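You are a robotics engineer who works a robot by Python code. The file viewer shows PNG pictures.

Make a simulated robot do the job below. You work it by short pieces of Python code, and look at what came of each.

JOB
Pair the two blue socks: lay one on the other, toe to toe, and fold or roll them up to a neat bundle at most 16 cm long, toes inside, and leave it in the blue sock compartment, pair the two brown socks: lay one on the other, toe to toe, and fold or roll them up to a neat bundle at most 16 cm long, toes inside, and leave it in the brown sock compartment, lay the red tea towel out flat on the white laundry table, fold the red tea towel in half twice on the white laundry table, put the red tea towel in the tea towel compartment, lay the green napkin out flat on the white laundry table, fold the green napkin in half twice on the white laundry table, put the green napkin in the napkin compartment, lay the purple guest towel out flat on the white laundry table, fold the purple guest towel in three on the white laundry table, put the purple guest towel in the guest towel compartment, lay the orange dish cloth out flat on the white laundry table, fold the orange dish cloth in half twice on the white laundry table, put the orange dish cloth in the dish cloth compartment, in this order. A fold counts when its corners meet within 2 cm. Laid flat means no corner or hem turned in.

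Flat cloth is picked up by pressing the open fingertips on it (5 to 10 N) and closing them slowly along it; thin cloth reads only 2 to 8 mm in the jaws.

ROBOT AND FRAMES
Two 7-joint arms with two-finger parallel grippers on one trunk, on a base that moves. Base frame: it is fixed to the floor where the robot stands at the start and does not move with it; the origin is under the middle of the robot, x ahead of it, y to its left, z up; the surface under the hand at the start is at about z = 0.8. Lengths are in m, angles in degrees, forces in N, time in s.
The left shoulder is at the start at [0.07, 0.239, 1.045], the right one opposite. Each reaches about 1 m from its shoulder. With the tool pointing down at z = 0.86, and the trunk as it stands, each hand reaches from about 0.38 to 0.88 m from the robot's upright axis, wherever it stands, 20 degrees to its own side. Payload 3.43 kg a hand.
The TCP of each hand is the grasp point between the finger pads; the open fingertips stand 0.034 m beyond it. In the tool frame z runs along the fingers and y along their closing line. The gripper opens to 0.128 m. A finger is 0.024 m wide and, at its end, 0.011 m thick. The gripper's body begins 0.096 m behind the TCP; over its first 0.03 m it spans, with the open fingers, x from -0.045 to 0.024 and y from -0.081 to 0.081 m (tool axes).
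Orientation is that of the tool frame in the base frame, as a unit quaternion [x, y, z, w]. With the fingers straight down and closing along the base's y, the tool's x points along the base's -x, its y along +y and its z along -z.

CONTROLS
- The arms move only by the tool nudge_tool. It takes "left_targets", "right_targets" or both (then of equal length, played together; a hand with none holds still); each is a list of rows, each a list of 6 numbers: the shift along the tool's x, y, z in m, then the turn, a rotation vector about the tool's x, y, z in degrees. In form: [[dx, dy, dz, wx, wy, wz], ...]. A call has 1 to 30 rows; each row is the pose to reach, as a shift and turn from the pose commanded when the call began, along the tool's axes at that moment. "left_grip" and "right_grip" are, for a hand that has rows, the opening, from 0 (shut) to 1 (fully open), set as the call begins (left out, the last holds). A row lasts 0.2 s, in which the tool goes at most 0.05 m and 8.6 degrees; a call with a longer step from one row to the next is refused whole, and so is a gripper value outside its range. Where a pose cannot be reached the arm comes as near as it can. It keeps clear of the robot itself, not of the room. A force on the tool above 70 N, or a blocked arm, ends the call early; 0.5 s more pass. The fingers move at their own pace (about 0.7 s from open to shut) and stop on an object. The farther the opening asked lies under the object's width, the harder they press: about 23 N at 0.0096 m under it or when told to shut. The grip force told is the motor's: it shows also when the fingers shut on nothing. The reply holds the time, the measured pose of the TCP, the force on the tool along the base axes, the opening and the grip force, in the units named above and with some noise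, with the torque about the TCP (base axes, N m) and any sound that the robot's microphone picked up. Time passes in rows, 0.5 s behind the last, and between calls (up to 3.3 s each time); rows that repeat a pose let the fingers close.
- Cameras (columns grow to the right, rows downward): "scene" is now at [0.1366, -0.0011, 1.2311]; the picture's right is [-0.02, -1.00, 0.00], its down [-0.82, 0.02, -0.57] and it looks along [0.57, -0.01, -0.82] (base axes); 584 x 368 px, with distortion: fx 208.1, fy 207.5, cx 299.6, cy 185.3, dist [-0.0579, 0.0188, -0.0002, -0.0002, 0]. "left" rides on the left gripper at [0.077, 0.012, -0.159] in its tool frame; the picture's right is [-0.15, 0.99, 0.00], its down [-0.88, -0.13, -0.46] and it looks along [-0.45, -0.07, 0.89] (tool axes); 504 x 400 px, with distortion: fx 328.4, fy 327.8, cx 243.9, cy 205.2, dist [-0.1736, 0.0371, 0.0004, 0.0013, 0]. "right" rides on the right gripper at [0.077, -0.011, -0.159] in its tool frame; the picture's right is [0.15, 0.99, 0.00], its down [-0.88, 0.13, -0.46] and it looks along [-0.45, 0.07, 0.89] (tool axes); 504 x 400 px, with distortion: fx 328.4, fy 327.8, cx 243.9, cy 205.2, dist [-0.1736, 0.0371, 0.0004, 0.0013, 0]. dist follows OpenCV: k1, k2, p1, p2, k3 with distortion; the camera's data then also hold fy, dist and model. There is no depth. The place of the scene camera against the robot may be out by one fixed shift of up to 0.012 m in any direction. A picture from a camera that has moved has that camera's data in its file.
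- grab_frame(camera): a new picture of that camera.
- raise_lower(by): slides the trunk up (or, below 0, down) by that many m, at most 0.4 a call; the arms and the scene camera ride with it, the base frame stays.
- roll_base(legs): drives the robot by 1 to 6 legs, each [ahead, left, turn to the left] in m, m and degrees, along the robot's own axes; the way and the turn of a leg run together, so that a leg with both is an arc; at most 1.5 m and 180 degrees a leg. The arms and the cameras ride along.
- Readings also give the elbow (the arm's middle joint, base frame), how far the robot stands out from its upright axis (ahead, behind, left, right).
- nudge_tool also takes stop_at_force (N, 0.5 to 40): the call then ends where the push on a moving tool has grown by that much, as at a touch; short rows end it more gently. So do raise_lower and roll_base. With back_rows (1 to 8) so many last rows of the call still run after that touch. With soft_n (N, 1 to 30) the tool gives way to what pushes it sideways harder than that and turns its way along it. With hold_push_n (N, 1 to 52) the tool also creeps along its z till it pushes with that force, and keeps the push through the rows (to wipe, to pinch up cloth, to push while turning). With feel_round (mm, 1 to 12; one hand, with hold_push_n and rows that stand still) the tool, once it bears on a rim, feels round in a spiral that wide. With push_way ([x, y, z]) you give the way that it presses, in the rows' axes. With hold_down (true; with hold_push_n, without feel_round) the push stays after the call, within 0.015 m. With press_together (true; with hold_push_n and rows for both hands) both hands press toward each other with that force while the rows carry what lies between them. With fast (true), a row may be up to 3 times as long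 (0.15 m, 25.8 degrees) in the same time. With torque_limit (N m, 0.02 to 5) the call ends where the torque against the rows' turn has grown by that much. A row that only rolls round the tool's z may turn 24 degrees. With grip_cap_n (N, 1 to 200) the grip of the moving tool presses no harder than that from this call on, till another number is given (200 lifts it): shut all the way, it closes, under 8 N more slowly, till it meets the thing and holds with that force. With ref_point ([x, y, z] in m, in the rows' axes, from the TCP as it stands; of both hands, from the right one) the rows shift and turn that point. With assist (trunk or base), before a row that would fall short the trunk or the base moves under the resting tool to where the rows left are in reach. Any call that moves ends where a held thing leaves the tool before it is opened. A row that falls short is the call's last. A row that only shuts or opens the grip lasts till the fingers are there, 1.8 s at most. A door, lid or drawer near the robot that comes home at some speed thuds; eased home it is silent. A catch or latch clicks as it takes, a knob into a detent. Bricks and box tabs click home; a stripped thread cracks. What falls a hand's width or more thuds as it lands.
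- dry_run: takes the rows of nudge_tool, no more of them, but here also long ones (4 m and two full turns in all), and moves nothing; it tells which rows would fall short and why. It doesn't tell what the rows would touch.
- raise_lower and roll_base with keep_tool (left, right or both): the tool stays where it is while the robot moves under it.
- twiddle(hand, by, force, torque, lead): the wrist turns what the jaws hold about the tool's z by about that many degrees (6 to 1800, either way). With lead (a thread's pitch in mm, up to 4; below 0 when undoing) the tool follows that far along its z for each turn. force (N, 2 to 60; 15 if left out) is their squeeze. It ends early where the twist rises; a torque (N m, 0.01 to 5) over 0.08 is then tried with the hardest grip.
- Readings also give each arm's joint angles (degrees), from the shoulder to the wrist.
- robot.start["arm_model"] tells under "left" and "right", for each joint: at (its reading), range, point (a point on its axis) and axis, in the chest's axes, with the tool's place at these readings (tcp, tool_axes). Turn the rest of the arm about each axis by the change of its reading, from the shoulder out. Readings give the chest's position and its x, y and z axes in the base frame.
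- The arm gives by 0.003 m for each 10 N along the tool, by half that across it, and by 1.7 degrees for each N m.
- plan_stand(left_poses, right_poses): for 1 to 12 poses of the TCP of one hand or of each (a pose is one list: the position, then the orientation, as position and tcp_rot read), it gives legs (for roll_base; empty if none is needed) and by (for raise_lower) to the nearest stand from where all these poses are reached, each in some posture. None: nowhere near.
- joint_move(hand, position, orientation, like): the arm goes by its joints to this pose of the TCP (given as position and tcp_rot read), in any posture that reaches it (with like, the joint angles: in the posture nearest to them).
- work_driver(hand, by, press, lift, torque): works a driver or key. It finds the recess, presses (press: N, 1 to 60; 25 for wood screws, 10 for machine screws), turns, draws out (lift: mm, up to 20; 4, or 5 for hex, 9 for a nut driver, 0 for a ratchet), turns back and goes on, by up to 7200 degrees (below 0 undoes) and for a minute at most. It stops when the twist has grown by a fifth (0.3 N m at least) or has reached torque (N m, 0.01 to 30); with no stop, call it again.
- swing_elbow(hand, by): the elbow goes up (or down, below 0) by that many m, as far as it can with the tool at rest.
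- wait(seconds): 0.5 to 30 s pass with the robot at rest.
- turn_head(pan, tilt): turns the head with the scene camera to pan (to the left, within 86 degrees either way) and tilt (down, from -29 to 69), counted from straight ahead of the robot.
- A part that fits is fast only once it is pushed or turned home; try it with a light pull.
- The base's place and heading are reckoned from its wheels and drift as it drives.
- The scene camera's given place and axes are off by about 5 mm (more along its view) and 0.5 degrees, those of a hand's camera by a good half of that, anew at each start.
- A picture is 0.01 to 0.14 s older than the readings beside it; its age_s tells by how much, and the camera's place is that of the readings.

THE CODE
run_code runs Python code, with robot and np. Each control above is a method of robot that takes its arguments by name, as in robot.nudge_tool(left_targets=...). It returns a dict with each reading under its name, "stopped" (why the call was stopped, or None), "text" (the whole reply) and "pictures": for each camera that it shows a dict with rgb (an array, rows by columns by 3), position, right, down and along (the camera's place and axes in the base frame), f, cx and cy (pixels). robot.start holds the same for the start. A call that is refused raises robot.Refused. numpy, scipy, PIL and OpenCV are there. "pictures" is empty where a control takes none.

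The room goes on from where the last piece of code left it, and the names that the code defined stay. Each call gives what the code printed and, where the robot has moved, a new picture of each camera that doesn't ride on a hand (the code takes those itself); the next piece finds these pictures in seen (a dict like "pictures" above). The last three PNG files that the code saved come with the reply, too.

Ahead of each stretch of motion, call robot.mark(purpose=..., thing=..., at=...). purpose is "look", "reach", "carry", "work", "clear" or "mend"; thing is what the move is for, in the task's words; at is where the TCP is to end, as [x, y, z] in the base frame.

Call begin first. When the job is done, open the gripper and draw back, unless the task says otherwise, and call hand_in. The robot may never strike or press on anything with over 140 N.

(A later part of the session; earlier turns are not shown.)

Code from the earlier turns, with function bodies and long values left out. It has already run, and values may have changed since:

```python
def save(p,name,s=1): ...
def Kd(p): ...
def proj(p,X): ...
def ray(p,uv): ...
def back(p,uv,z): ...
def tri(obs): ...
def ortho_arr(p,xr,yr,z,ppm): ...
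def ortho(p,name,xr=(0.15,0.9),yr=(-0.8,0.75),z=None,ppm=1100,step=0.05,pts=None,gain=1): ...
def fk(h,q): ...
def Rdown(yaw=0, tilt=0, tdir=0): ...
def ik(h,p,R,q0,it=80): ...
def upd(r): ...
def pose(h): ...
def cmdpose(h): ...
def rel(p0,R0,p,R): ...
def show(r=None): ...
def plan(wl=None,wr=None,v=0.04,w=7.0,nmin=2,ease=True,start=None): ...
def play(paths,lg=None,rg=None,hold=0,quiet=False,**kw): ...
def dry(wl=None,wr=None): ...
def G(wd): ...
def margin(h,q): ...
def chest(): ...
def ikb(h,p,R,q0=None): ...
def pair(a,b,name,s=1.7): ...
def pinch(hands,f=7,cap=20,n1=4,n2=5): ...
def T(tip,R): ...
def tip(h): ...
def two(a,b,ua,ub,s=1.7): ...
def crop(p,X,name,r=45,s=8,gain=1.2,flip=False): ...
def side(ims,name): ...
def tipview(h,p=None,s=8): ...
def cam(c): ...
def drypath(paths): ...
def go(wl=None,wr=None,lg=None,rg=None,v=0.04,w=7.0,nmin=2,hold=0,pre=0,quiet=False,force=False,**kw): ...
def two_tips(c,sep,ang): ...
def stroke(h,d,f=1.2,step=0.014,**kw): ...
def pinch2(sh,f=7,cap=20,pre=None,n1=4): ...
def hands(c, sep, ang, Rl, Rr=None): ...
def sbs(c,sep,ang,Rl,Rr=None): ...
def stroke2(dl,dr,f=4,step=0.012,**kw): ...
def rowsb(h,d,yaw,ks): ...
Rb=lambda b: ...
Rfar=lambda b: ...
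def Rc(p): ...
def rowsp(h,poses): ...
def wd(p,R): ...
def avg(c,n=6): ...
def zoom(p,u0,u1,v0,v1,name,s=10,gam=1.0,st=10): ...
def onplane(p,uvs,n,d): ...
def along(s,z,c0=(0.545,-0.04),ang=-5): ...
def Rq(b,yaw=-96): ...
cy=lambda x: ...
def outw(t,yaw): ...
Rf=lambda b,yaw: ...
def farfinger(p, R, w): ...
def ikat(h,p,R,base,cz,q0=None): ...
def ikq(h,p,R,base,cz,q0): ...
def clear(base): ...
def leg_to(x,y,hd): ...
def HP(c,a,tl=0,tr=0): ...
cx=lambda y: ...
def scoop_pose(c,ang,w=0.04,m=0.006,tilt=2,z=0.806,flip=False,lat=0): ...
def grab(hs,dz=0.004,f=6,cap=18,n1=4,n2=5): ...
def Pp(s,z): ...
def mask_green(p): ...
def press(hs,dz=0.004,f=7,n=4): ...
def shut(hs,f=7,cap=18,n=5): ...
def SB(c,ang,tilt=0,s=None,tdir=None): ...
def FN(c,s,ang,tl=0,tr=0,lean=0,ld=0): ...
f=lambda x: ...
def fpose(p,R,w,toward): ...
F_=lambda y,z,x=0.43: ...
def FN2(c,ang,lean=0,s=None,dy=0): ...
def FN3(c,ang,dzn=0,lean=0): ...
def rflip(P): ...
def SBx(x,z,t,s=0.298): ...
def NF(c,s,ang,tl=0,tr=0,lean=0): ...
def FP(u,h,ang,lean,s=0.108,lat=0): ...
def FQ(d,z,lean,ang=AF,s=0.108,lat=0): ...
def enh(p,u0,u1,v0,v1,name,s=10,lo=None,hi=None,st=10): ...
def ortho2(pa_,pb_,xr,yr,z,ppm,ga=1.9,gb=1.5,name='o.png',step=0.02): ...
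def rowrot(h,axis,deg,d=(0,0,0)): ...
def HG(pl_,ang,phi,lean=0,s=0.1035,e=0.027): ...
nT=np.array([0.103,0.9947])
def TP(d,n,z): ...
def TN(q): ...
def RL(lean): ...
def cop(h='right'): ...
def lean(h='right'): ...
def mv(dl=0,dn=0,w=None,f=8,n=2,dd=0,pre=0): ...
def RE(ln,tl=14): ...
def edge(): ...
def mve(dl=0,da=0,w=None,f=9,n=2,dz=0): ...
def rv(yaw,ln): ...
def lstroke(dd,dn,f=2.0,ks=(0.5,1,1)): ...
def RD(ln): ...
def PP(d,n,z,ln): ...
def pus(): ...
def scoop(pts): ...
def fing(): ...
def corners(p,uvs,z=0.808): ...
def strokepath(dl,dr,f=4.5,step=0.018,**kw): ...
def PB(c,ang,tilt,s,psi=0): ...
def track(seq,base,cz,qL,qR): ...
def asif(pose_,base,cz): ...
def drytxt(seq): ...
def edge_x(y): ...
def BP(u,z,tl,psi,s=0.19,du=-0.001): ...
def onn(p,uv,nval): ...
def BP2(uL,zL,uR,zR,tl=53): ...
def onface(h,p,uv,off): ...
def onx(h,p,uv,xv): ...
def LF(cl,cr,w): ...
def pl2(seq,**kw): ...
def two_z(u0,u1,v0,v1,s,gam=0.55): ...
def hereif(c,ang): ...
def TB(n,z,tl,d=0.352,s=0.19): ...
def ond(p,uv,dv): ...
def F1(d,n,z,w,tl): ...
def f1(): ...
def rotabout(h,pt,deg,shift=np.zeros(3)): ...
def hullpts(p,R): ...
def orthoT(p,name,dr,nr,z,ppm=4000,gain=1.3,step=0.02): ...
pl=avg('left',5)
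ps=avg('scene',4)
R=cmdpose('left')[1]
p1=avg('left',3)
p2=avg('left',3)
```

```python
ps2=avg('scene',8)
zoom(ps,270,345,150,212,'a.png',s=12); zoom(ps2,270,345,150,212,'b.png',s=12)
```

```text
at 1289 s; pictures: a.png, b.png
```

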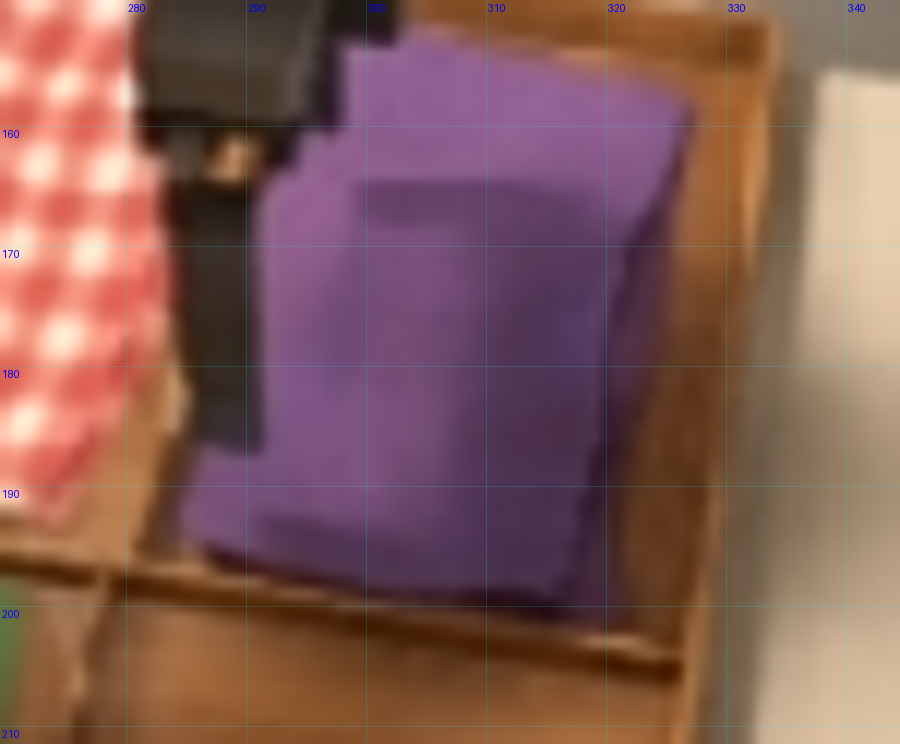

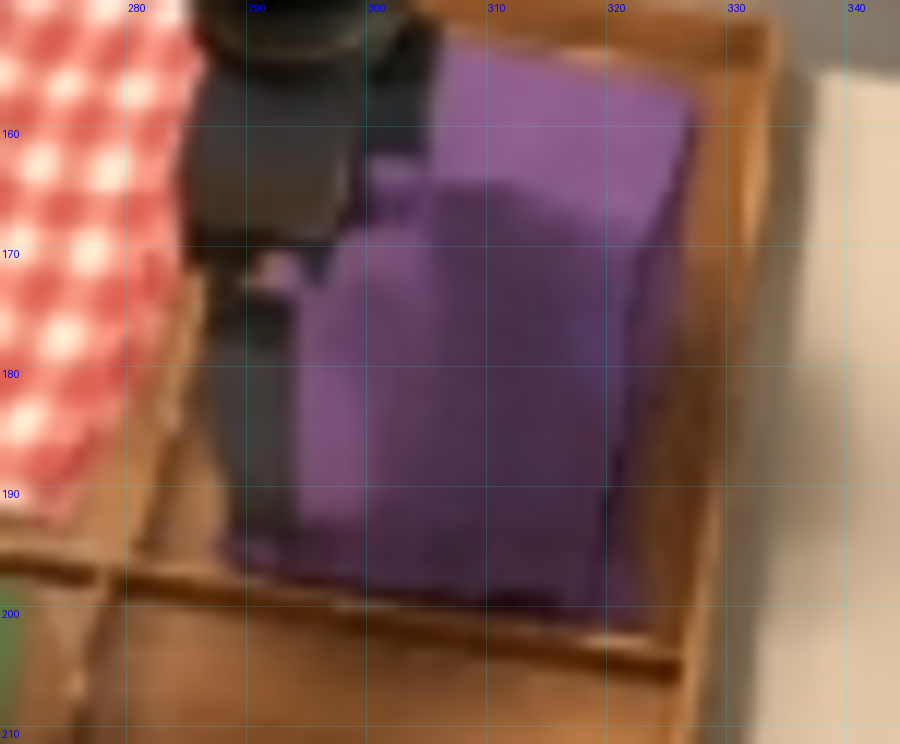

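```python
press(['left'],dz=0.001,f=16,n=5)
print(TN(tip('left')))
p3=avg('left',3); ps3=avg('scene',6)
zoom(ps3,270,345,150,212,'b.png',s=12); save(p3,'a.png',2)
```

```text
left [0.6622 0.3778 0.8482] F [-1.   4.1 16.4] mean [-1.32  3.56 12.37] tq [ 0.02  0.38 -0.08] centre of pressure -0.0211 -0.0073 zaxis [-0.0042  0.0016 -1.    ]
(np.float64(0.3148), np.float64(-0.0681), np.float64(0.8142))
at 1290 s; pictures: scene, b.png, a.png
```

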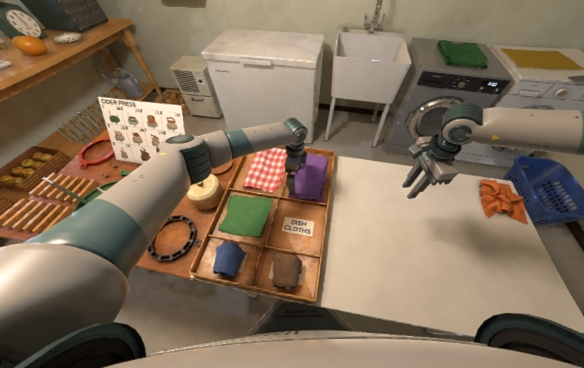

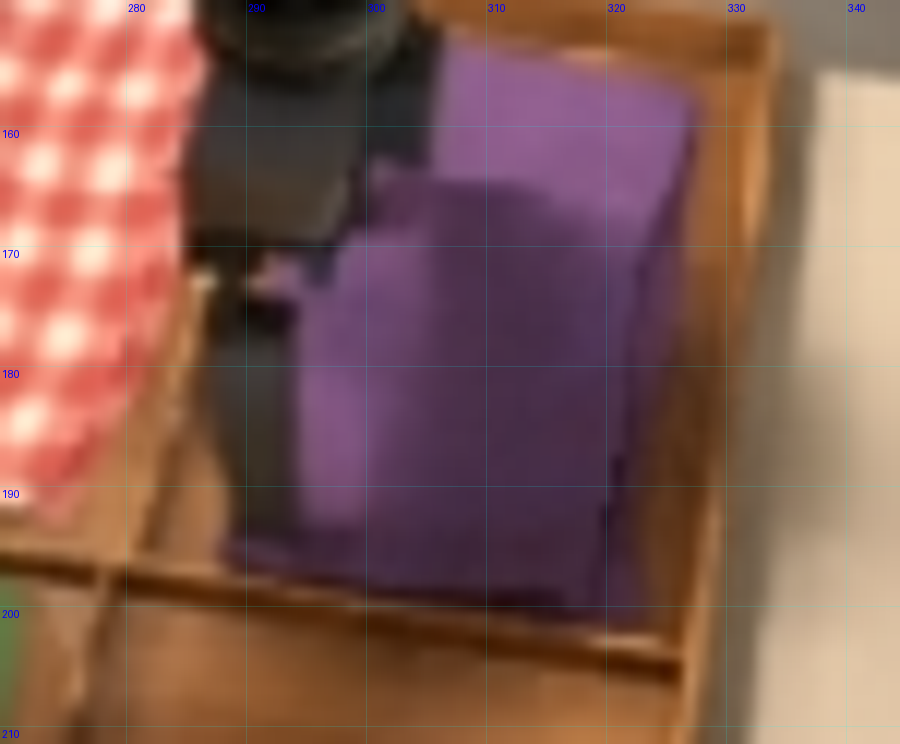

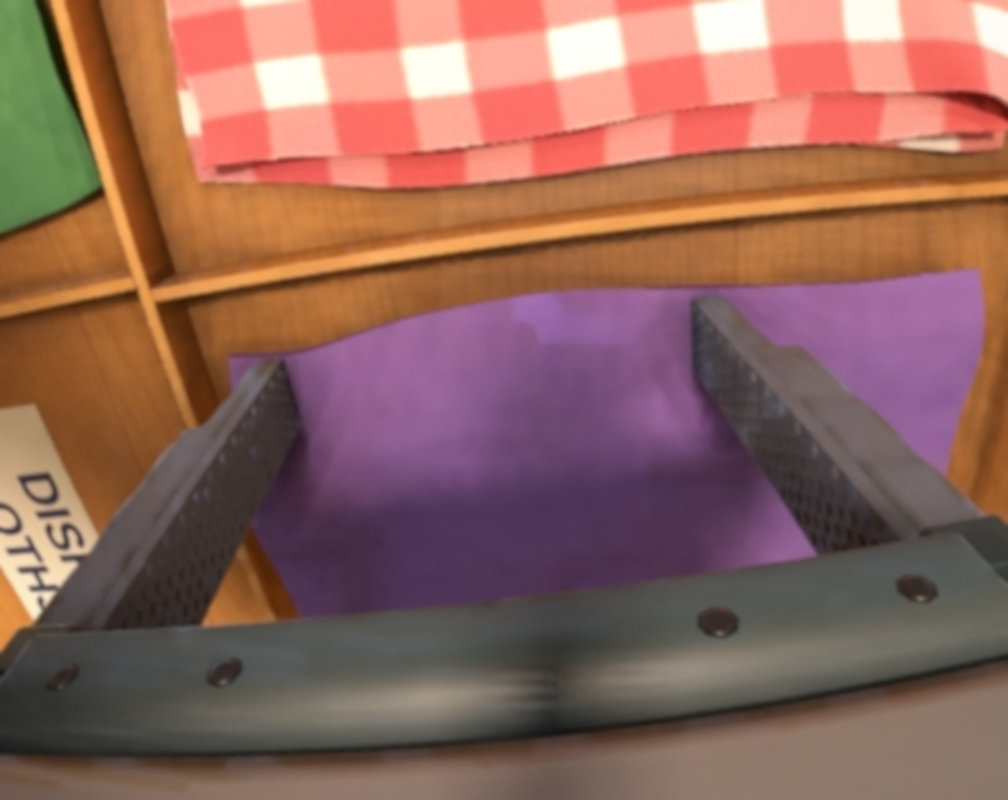

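```python
R=cmdpose('left')[1]; R2=Rdown(-5.9)
robot.mark(purpose='look',thing='purple guest towel',at=list(T(TP(0.275,-0.125,0.885),R2)[0]))
go(wl=[T(TP(0.315,-0.068,0.84),R),T(TP(0.31,-0.075,0.875),Rdown(-85)),T(TP(0.275,-0.125,0.885),R2)],v=0.03,w=8)
pl=avg('left',6); save(pl,'a.png',2)
orthoT(pl,'c.png',(0.2,0.36),(-0.23,-0.02),0.812,ppm=5000,gain=1.6)
```

```text
t 1293.4 stopped: None | chest [0.0049, 0.298, 1.3578] base [-0.0015, 0.2974, 4.9]
  left [0.6151, 0.3277, 0.9179] q [0.051, 0.999, 0.001, 0.006] F [0.4, 0.6, 0.4] w 0.1278 gf 0.0 J [63.6, 8.7, -80.3, 78.7, 62.7, -89.4, 56.7]
  right [0.5224, -0.0003, 1.0238] q [0.642, 0.767, 0.002, 0.0] F [-0.6, 0.0, -0.4] w 0.0302 gf 0.1 J [92.4, 62.9, -109.5, 121.1, -98.5, 74.3, -35.6]
  >> left joints allow a turn about the tool's z of: [230.0, -150.0]
at 1293 s; pictures: scene, a.png, c.png
```

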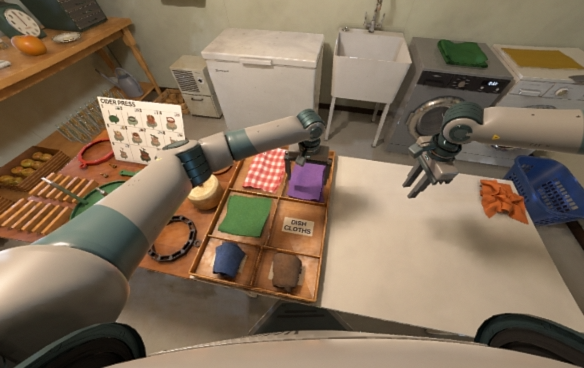

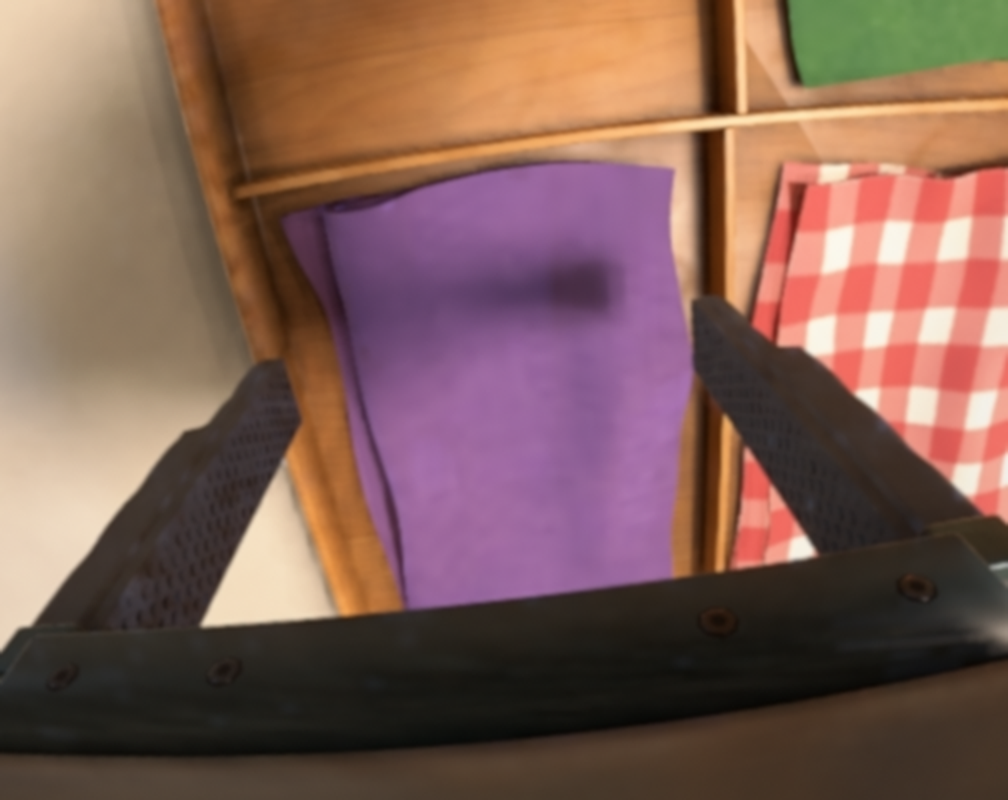

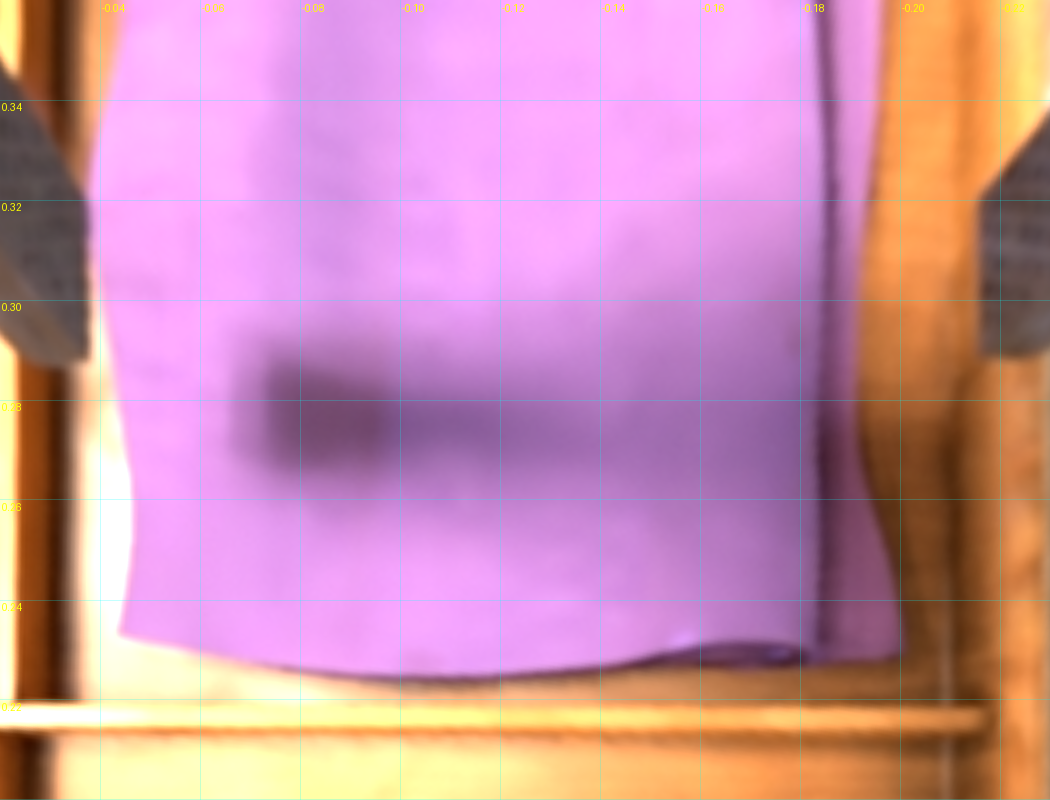

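```python
R2=Rdown(-5.9)
robot.mark(purpose='mend',thing='purple guest towel',at=list(T(TP(0.244,-0.188,0.818),R2)[0]))
go(wl=[T(TP(0.252,-0.158,0.868),R2),T(TP(0.244,-0.167,0.85),R2),T(TP(0.244,-0.167,0.824),R2)],lg=G(0.004),v=0.015)
press(['left'],dz=0.003,f=3.0,n=4)
print(TN(tip('left')))
p1=avg('left',4)
stroke('left',-nT*0.012,f=2.5,step=0.004)
print(TN(tip('left')))
p2=avg('left',4)
orthoT(p1,'a.png',(0.2,0.3),(-0.23,-0.02),0.812,ppm=5000,gain=1.6);orthoT(p2,'b.png',(0.2,0.3),(-0.23,-0.02),0.812,ppm=5000,gain=1.6); save(p2,'c.png',2)
```

```text
t 1295.7 stopped: None | chest [0.0035, 0.2985, 1.3582] base [-0.0015, 0.2974, 4.9]
  left [0.5822, 0.2864, 0.8583] q [0.05, 0.999, -0.001, -0.001] F [-0.4, -0.2, -0.1] w 0.0403 gf 0.1 J [58.7, 4.5, -83.5, 75.8, 58.8, -85.6, 59.6]
  right [0.5223, -0.0002, 1.0238] q [0.642, 0.767, 0.002, 0.0] F [0.8, -0.3, 0.3] w 0.0302 gf 0.0 J [92.3, 62.8, -109.6, 121.1, -98.6, 74.3, -35.6]
  >> left joints allow a turn about the tool's z of: [230.0, -140.0]
left [0.5825 0.2849 0.8518] F [-0.5  0.1  2. ] mean [ 0.02 -0.2   1.37] tq [ 0.02  0.03 -0.01] centre of pressure -0.0065 0.0083 zaxis [-0.002   0.0001 -1.    ]
(np.float64(0.2451), np.float64(-0.1688), np.float64(0.8178))
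t 1298.5 stopped: None | chest [0.0034, 0.2984, 1.3582] base [-0.0015, 0.2974, 4.9]
  left [0.5811, 0.2725, 0.8518] q [0.05, 0.999, 0.0, -0.001] F [0.5, 0.7, 1.7] w 0.0041 gf 0.6 J [58.1, 2.7, -83.7, 73.9, 58.1, -85.3, 59.6]
  right [0.5223, -0.0003, 1.0237] q [0.642, 0.767, 0.002, 0.0] F [-0.2, 0.0, 0.5] w 0.0302 gf 0.1 J [92.3, 62.8, -109.6, 121.0, -98.6, 74.3, -35.6]
  >> left joints allow a turn about the tool's z of: [230.0, -140.0]
(np.float64(0.245), np.float64(-0.1812), np.float64(0.8178))
at 1298 s; pictures: scene, a.png, b.png, c.png
```

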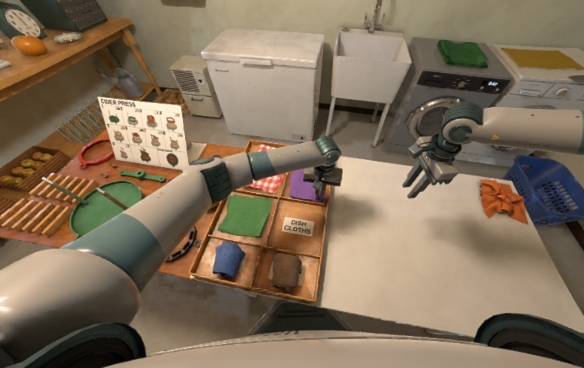

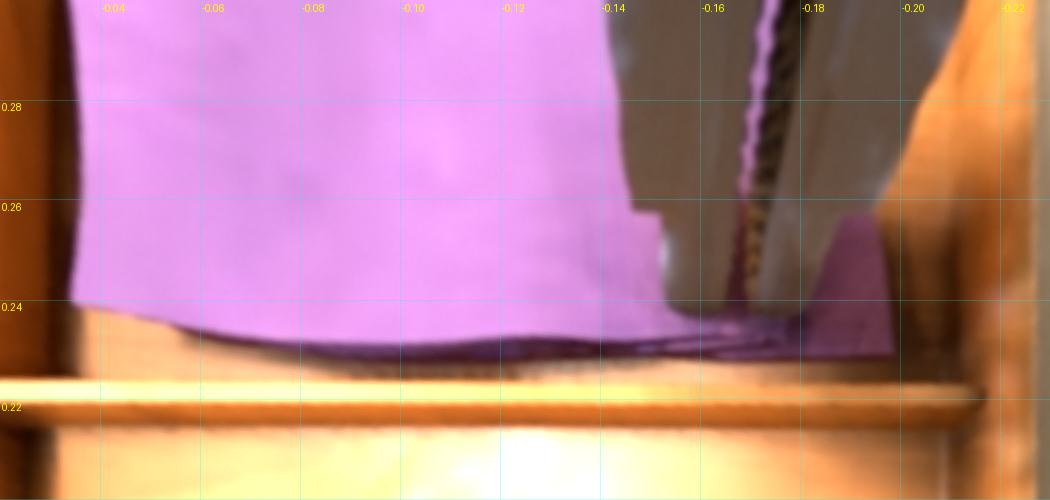

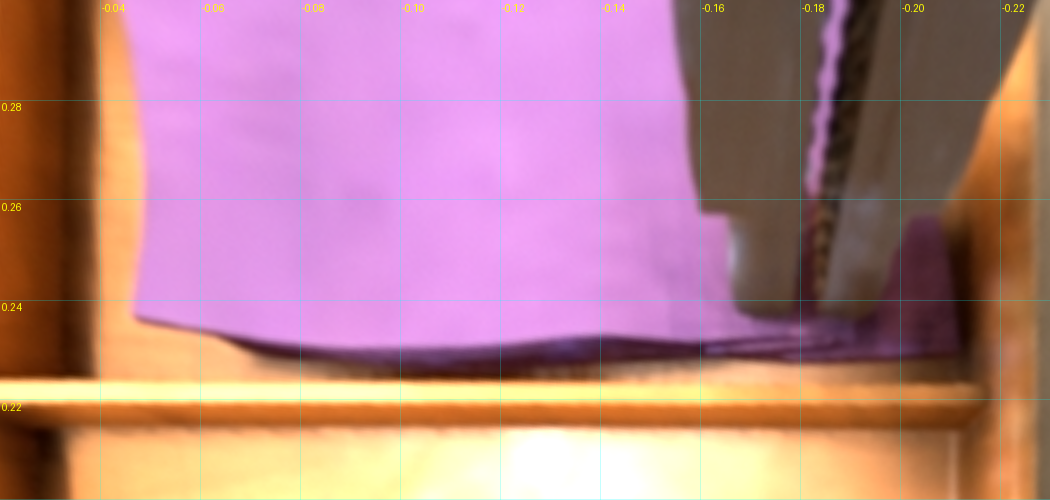

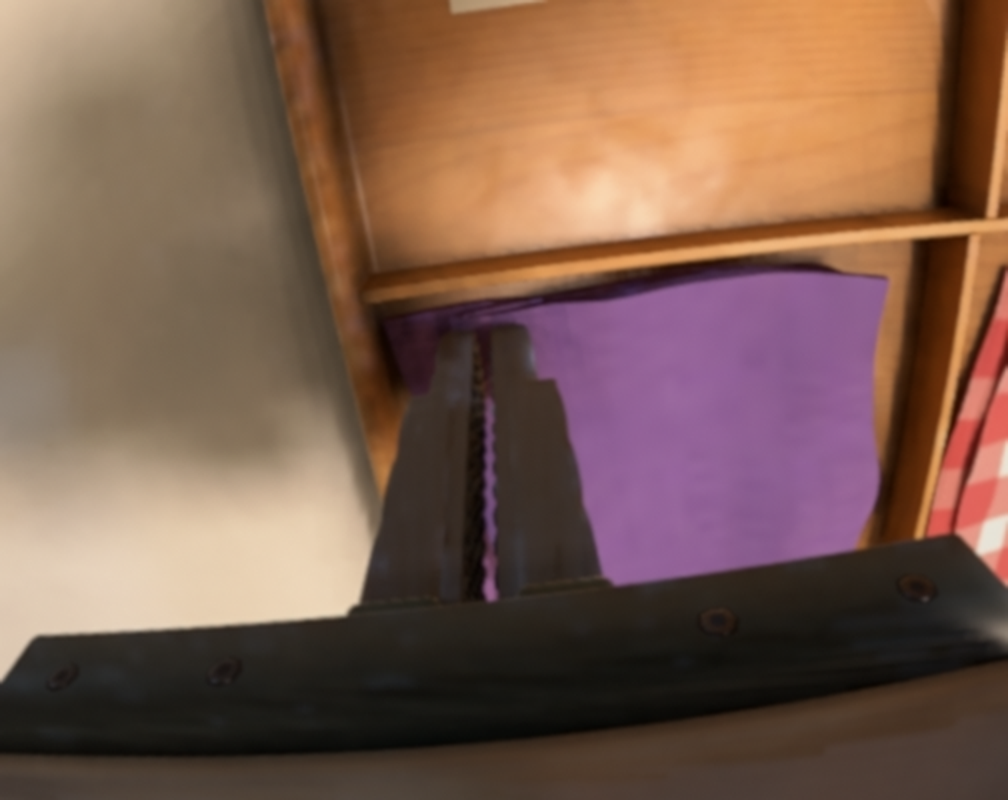

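```python
p2=avg('left',8)
zoom(p2,180,300,130,185,'a.png',s=10,gam=0.6)
orthoT(p2,'b.png',(0.215,0.26),(-0.225,-0.13),0.812,ppm=11000,gain=2.4,step=0.01)
```

```text
at 1298 s; pictures: a.png, b.png
```

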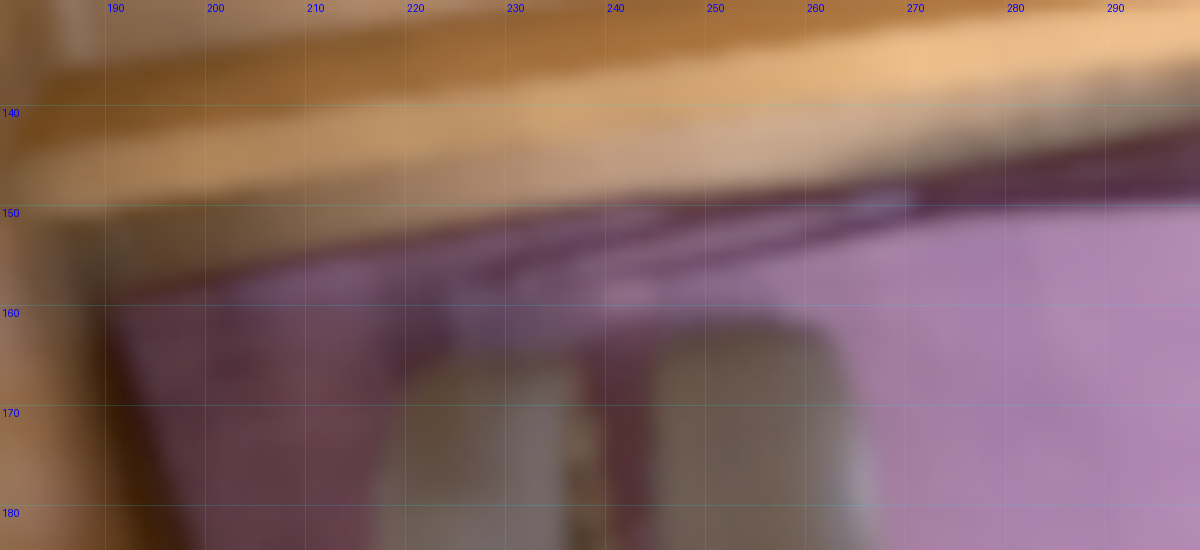

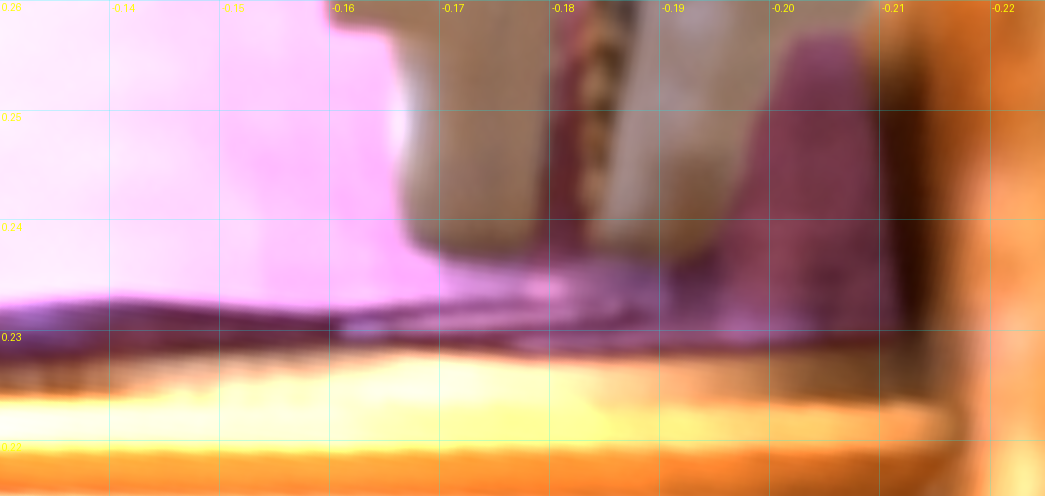

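```python
stroke('left',-nT*0.0095,f=2.0,step=0.0024)
print(TN(tip('left')))
p2=avg('left',8)
zoom(p2,180,300,130,185,'a.png',s=10,gam=0.6)
orthoT(p2,'b.png',(0.215,0.26),(-0.225,-0.13),0.812,ppm=11000,gain=2.4,step=0.01)
orthoT(p2,'c.png',(0.2,0.3),(-0.23,-0.02),0.812,ppm=5000,gain=1.6)
```

```text
t 1299.7 stopped: None | chest [0.0034, 0.2984, 1.3582] base [-0.0015, 0.2974, 4.9]
  left [0.5799, 0.2634, 0.8513] q [0.05, 0.999, 0.0, -0.001] F [1.4, 1.1, 1.5] w 0.0041 gf 0.9 J [58.1, 1.6, -83.7, 73.0, 57.8, -85.4, 59.9]
  right [0.5223, -0.0003, 1.0237] q [0.642, 0.767, 0.002, 0.0] F [0.1, -0.5, -0.3] w 0.0302 gf 0.1 J [92.3, 62.8, -109.6, 121.0, -98.6, 74.3, -35.6]
  >> left joints allow a turn about the tool's z of: [240.0, -140.0]
(np.float64(0.2447), np.float64(-0.1904), np.float64(0.8173))
at 1300 s; pictures: scene, a.png, b.png, c.png
```

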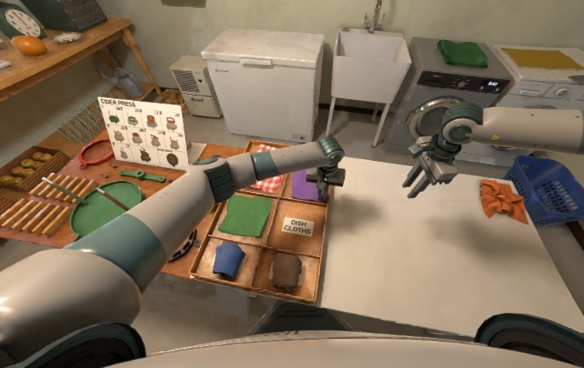

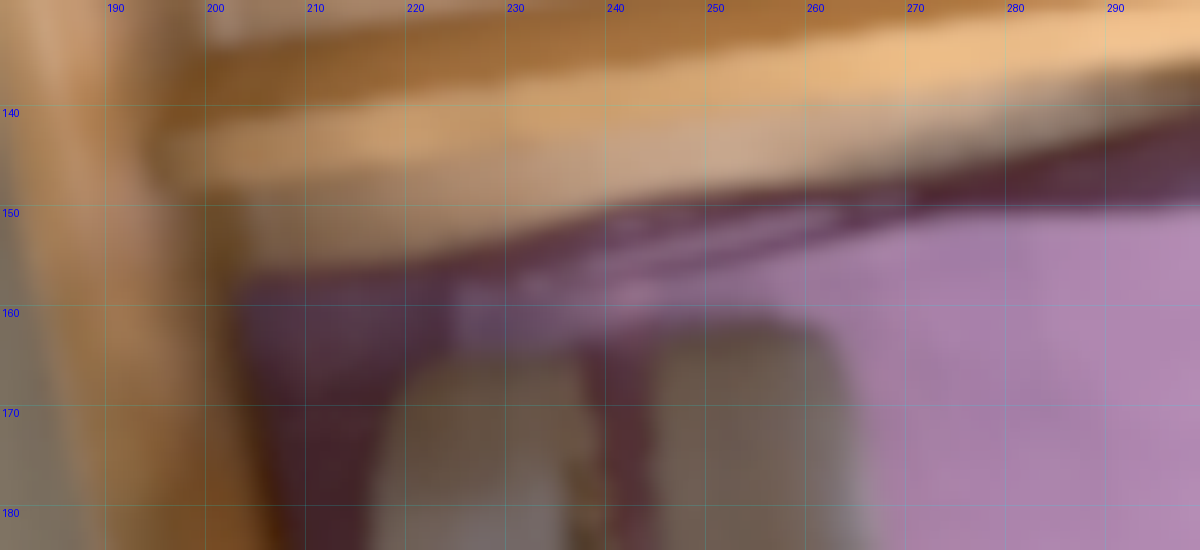

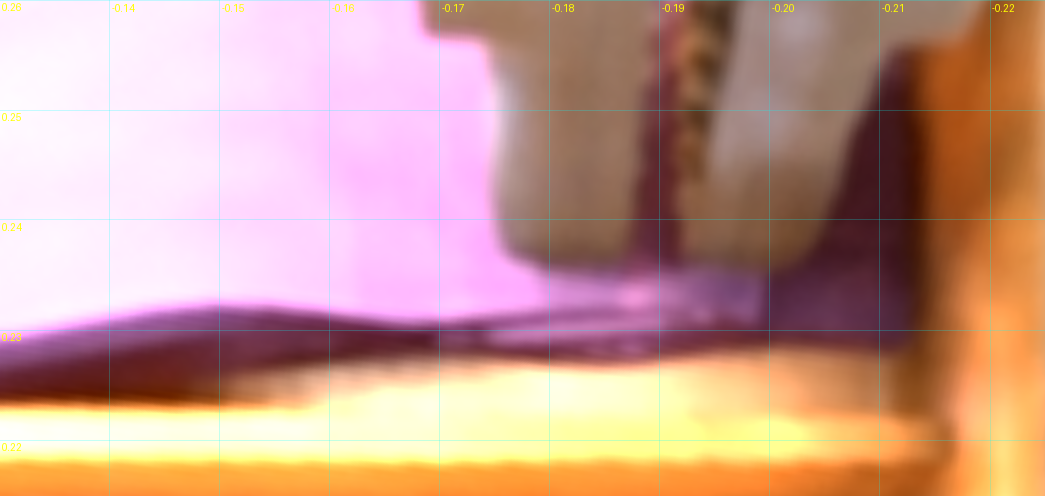

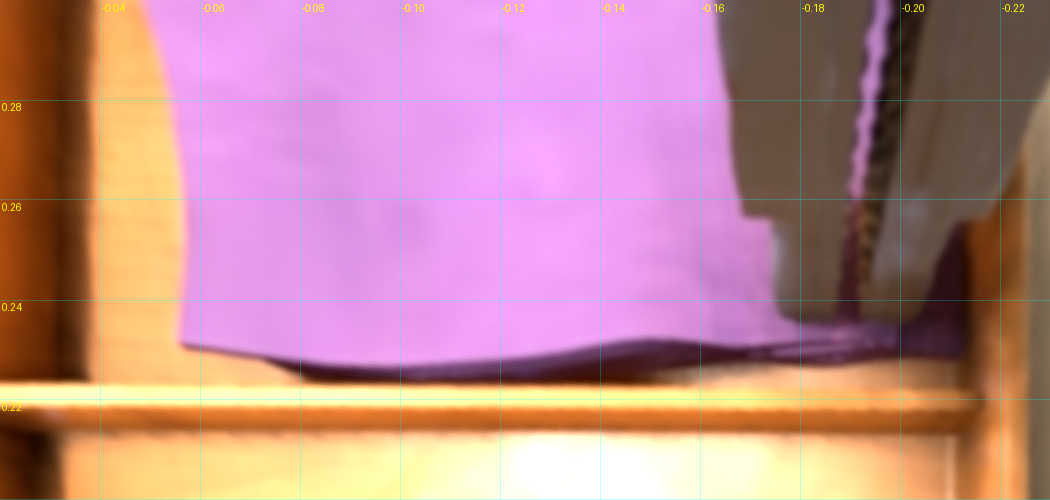

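```python
R2=Rdown(-5.9)
robot.mark(purpose='clear',thing='purple guest towel',at=list(T(TP(0.27,-0.14,0.885),R2)[0]))
go(wl=[T(TP(0.2447,-0.1904,0.830),R2)],v=0.004)
go(wl=[T(TP(0.247,-0.186,0.855),R2),T(TP(0.27,-0.14,0.885),R2)],v=0.03)
p2=avg('left',8)
save(p2,'a.png',2)
orthoT(p2,'b.png',(0.215,0.26),(-0.225,-0.13),0.812,ppm=11000,gain=2.0,step=0.01)
orthoT(p2,'c.png',(0.2,0.36),(-0.23,-0.02),0.812,ppm=5000,gain=1.3); print(TN(p2['position']))
```

```text
t 1301.0 stopped: None | chest [0.0036, 0.2982, 1.3582] base [-0.0015, 0.2974, 4.9]
  left [0.5799, 0.2638, 0.863] q [0.05, 0.999, -0.001, -0.001] F [0.1, 0.1, -0.2] w 0.0041 gf 0.1 J [58.7, 1.9, -83.1, 74.4, 58.4, -86.5, 60.3]
  right [0.5223, -0.0004, 1.0238] q [0.642, 0.767, 0.002, 0.0] F [-0.6, -0.2, 0.0] w 0.0302 gf 0.0 J [92.3, 62.8, -109.6, 121.1, -98.6, 74.3, -35.5]
  >> left joints allow a turn about the tool's z of: [240.0, -140.0]
t 1302.2 stopped: None | chest [0.0038, 0.2988, 1.3582] base [-0.0015, 0.2974, 4.9]
  left [0.6118, 0.3107, 0.9194] q [0.055, 0.999, 0.0, -0.002] F [0.5, -0.5, -0.4] w 0.0041 gf 0.0 J [62.9, 6.9, -79.2, 77.9, 62.3, -90.8, 56.7]
  right [0.5224, -0.0002, 1.0237] q [0.642, 0.767, 0.002, 0.0] F [-1.3, 0.2, 0.5] w 0.0302 gf 0.1 J [92.3, 62.8, -109.6, 121.1, -98.6, 74.2, -35.6]
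  >> left joints allow a turn about the tool's z of: [230.0, -150.0]
(np.float64(0.1951), np.float64(-0.1267), np.float64(1.0793))
at 1302 s; pictures: scene, a.png, b.png, c.png
```

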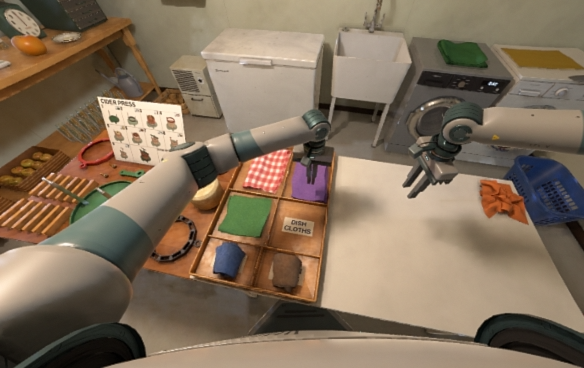

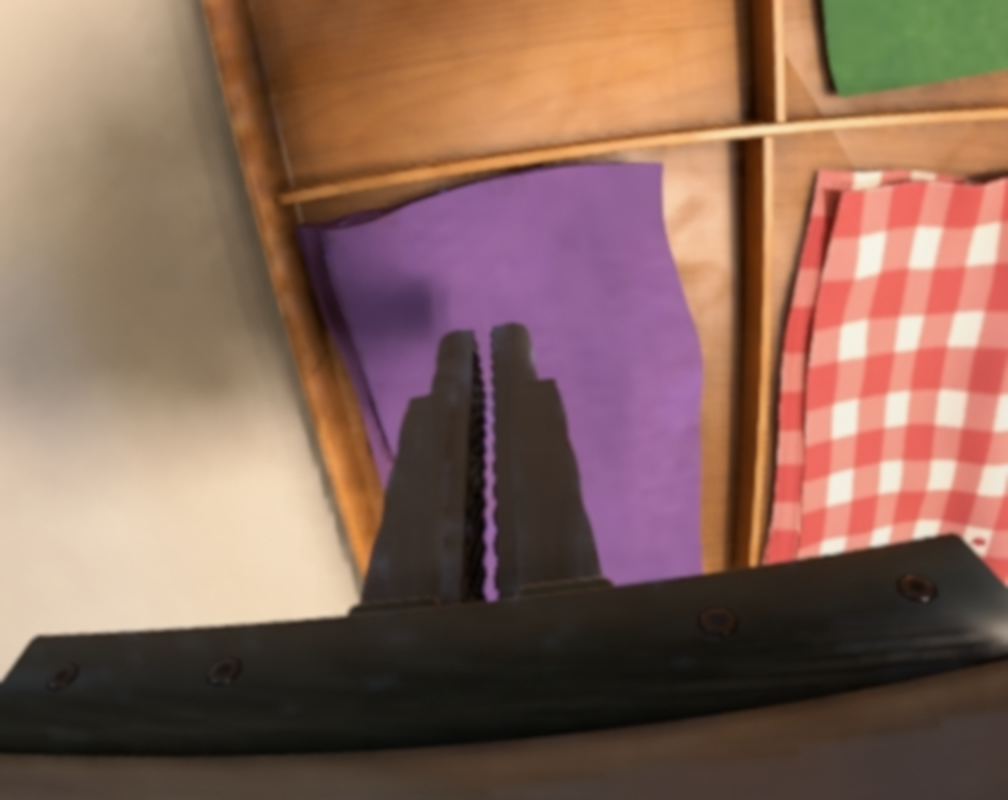

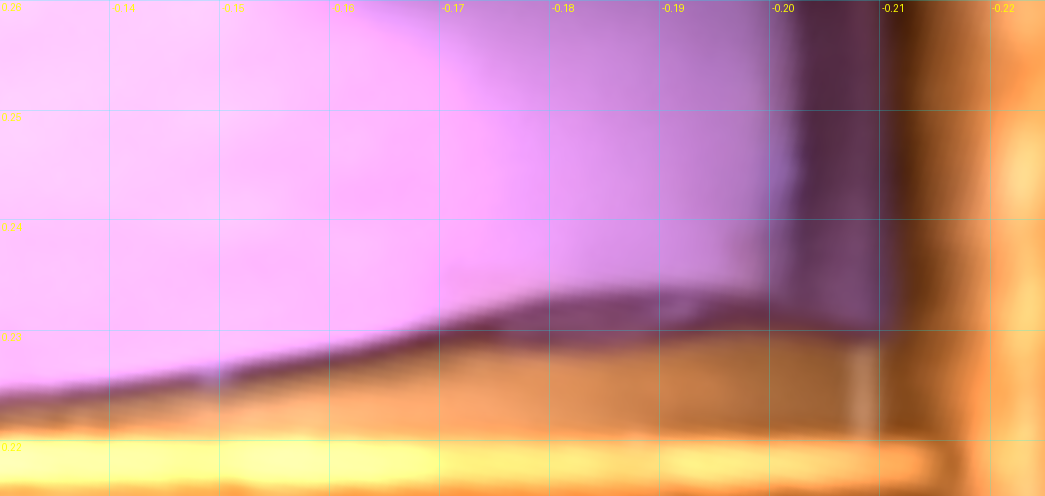

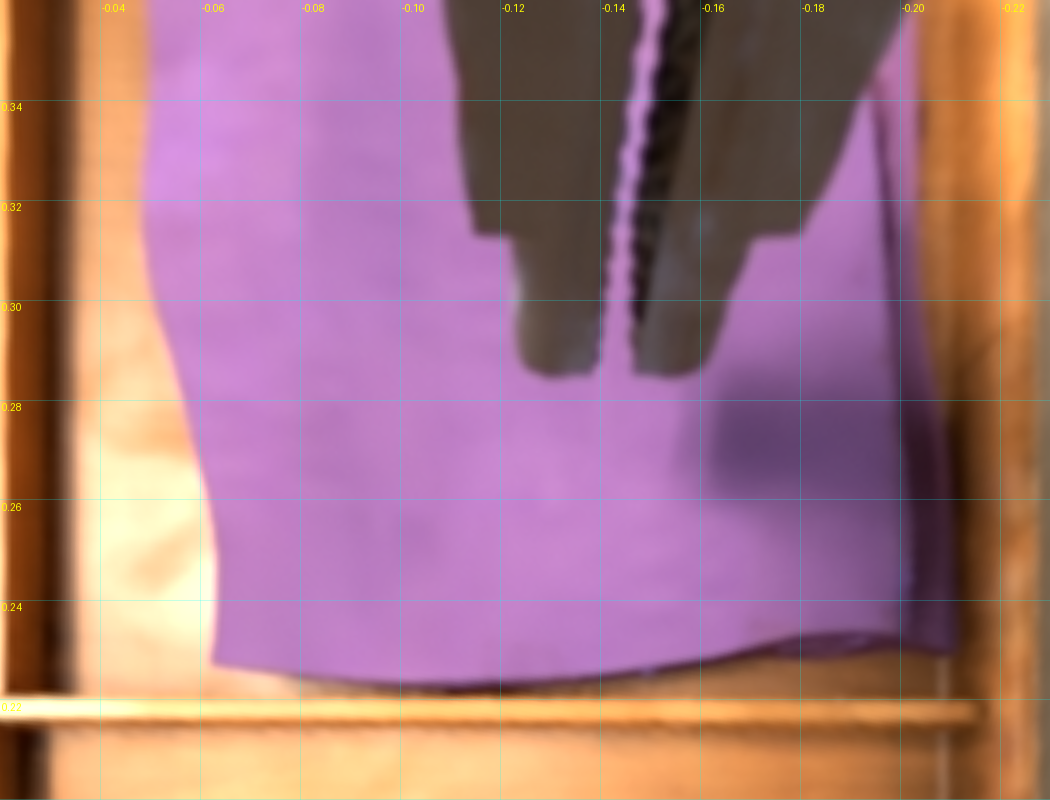

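```python
ps4=avg('scene',12)
zoom(ps4,280,335,175,210,'a.png',s=20,gam=0.6,st=5)
print(TN(ps4['position']))
for z in (0.808,0.816,0.822,0.83):
    print(z,np.round(proj(ps4,np.array([TP(0.231,-0.198,z),TP(0.229,-0.211,z),TP(0.225,-0.066,z),TP(0.222,-0.12,z)])),1).tolist())
print(np.round(proj(ps4,np.array([TP(0.219,-0.21,0.83),TP(0.219,-0.03,0.83)])),1))
```

```text
(np.float64(-0.2014), np.float64(-0.1917), np.float64(1.5449))
0.808 [[322.0, 202.4], [325.2, 203.3], [290.0, 198.8], [302.8, 201.4]]
0.816 [[322.2, 201.4], [325.3, 202.3], [289.9, 197.8], [302.8, 200.4]]
0.822 [[322.3, 200.7], [325.5, 201.6], [289.9, 197.0], [302.8, 199.6]]
0.83 [[322.5, 199.6], [325.7, 200.6], [289.8, 196.0], [302.8, 198.6]]
[[325.1 202.7]
 [280.8 195.9]]
at 1302 s; pictures: a.png
```

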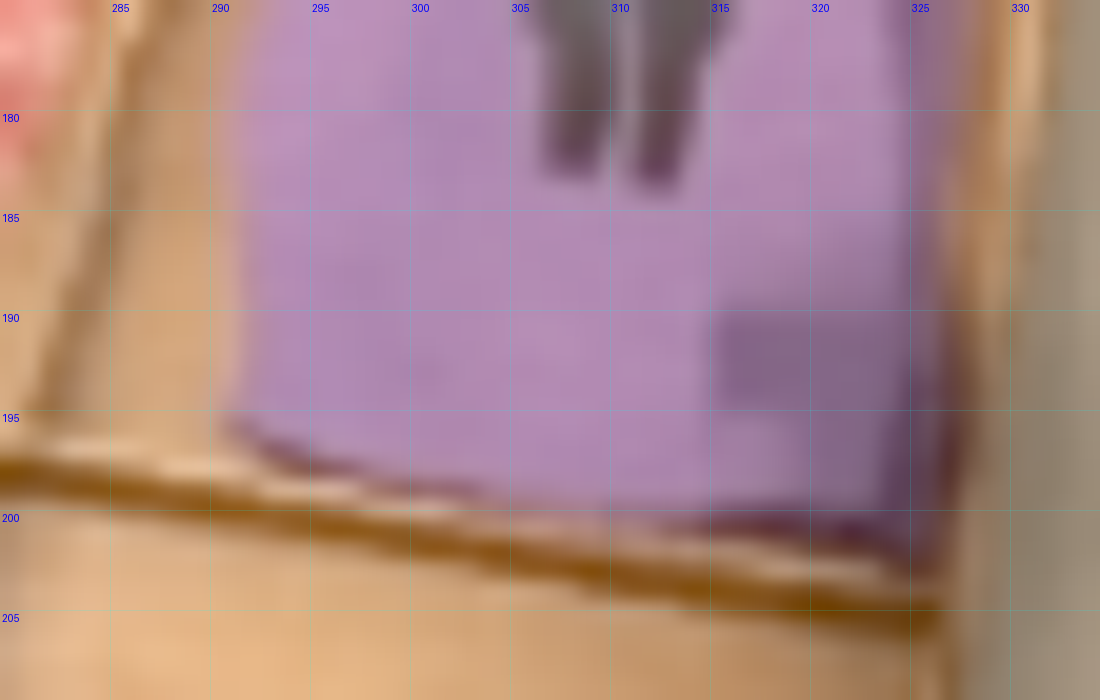

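```python
pA=p2
R2=Rdown(-5.9)
robot.mark(purpose='clear',thing='purple guest towel',at=list(T(TP(0.25,-0.26,0.90),R2)[0]))
go(wl=[T(TP(0.25,-0.26,0.90),R2)],v=0.04)
pB=avg('left',8); save(pB,'a.png',2); print(TN(pB['position']))
orthoT(pB,'b.png',(0.215,0.26),(-0.225,-0.13),0.812,ppm=11000,gain=2.0,step=0.01)
orthoT(pB,'c.png',(0.2,0.36),(-0.23,-0.02),0.812,ppm=5000,gain=1.3)
```

```text
t 1303.7 stopped: None | chest [0.0038, 0.2966, 1.3583] base [-0.0015, 0.2974, 4.9]
  left [0.5765, 0.1945, 0.9351] q [0.05, 0.999, 0.001, 0.003] F [0.7, 0.5, 0.6] w 0.0041 gf 0.1 J [63.2, -5.9, -80.6, 72.9, 60.5, -92.8, 64.6]
  right [0.5224, -0.0001, 1.0238] q [0.642, 0.767, 0.002, 0.0] F [0.3, 0.0, 0.1] w 0.0302 gf 0.1 J [92.3, 62.7, -109.6, 121.1, -98.6, 74.3, -35.5]
  >> left joints allow a turn about the tool's z of: [240.0, -120.0]
(np.float64(0.1716), np.float64(-0.2494), np.float64(1.0934))
at 1304 s; pictures: scene, a.png, b.png, c.png
```

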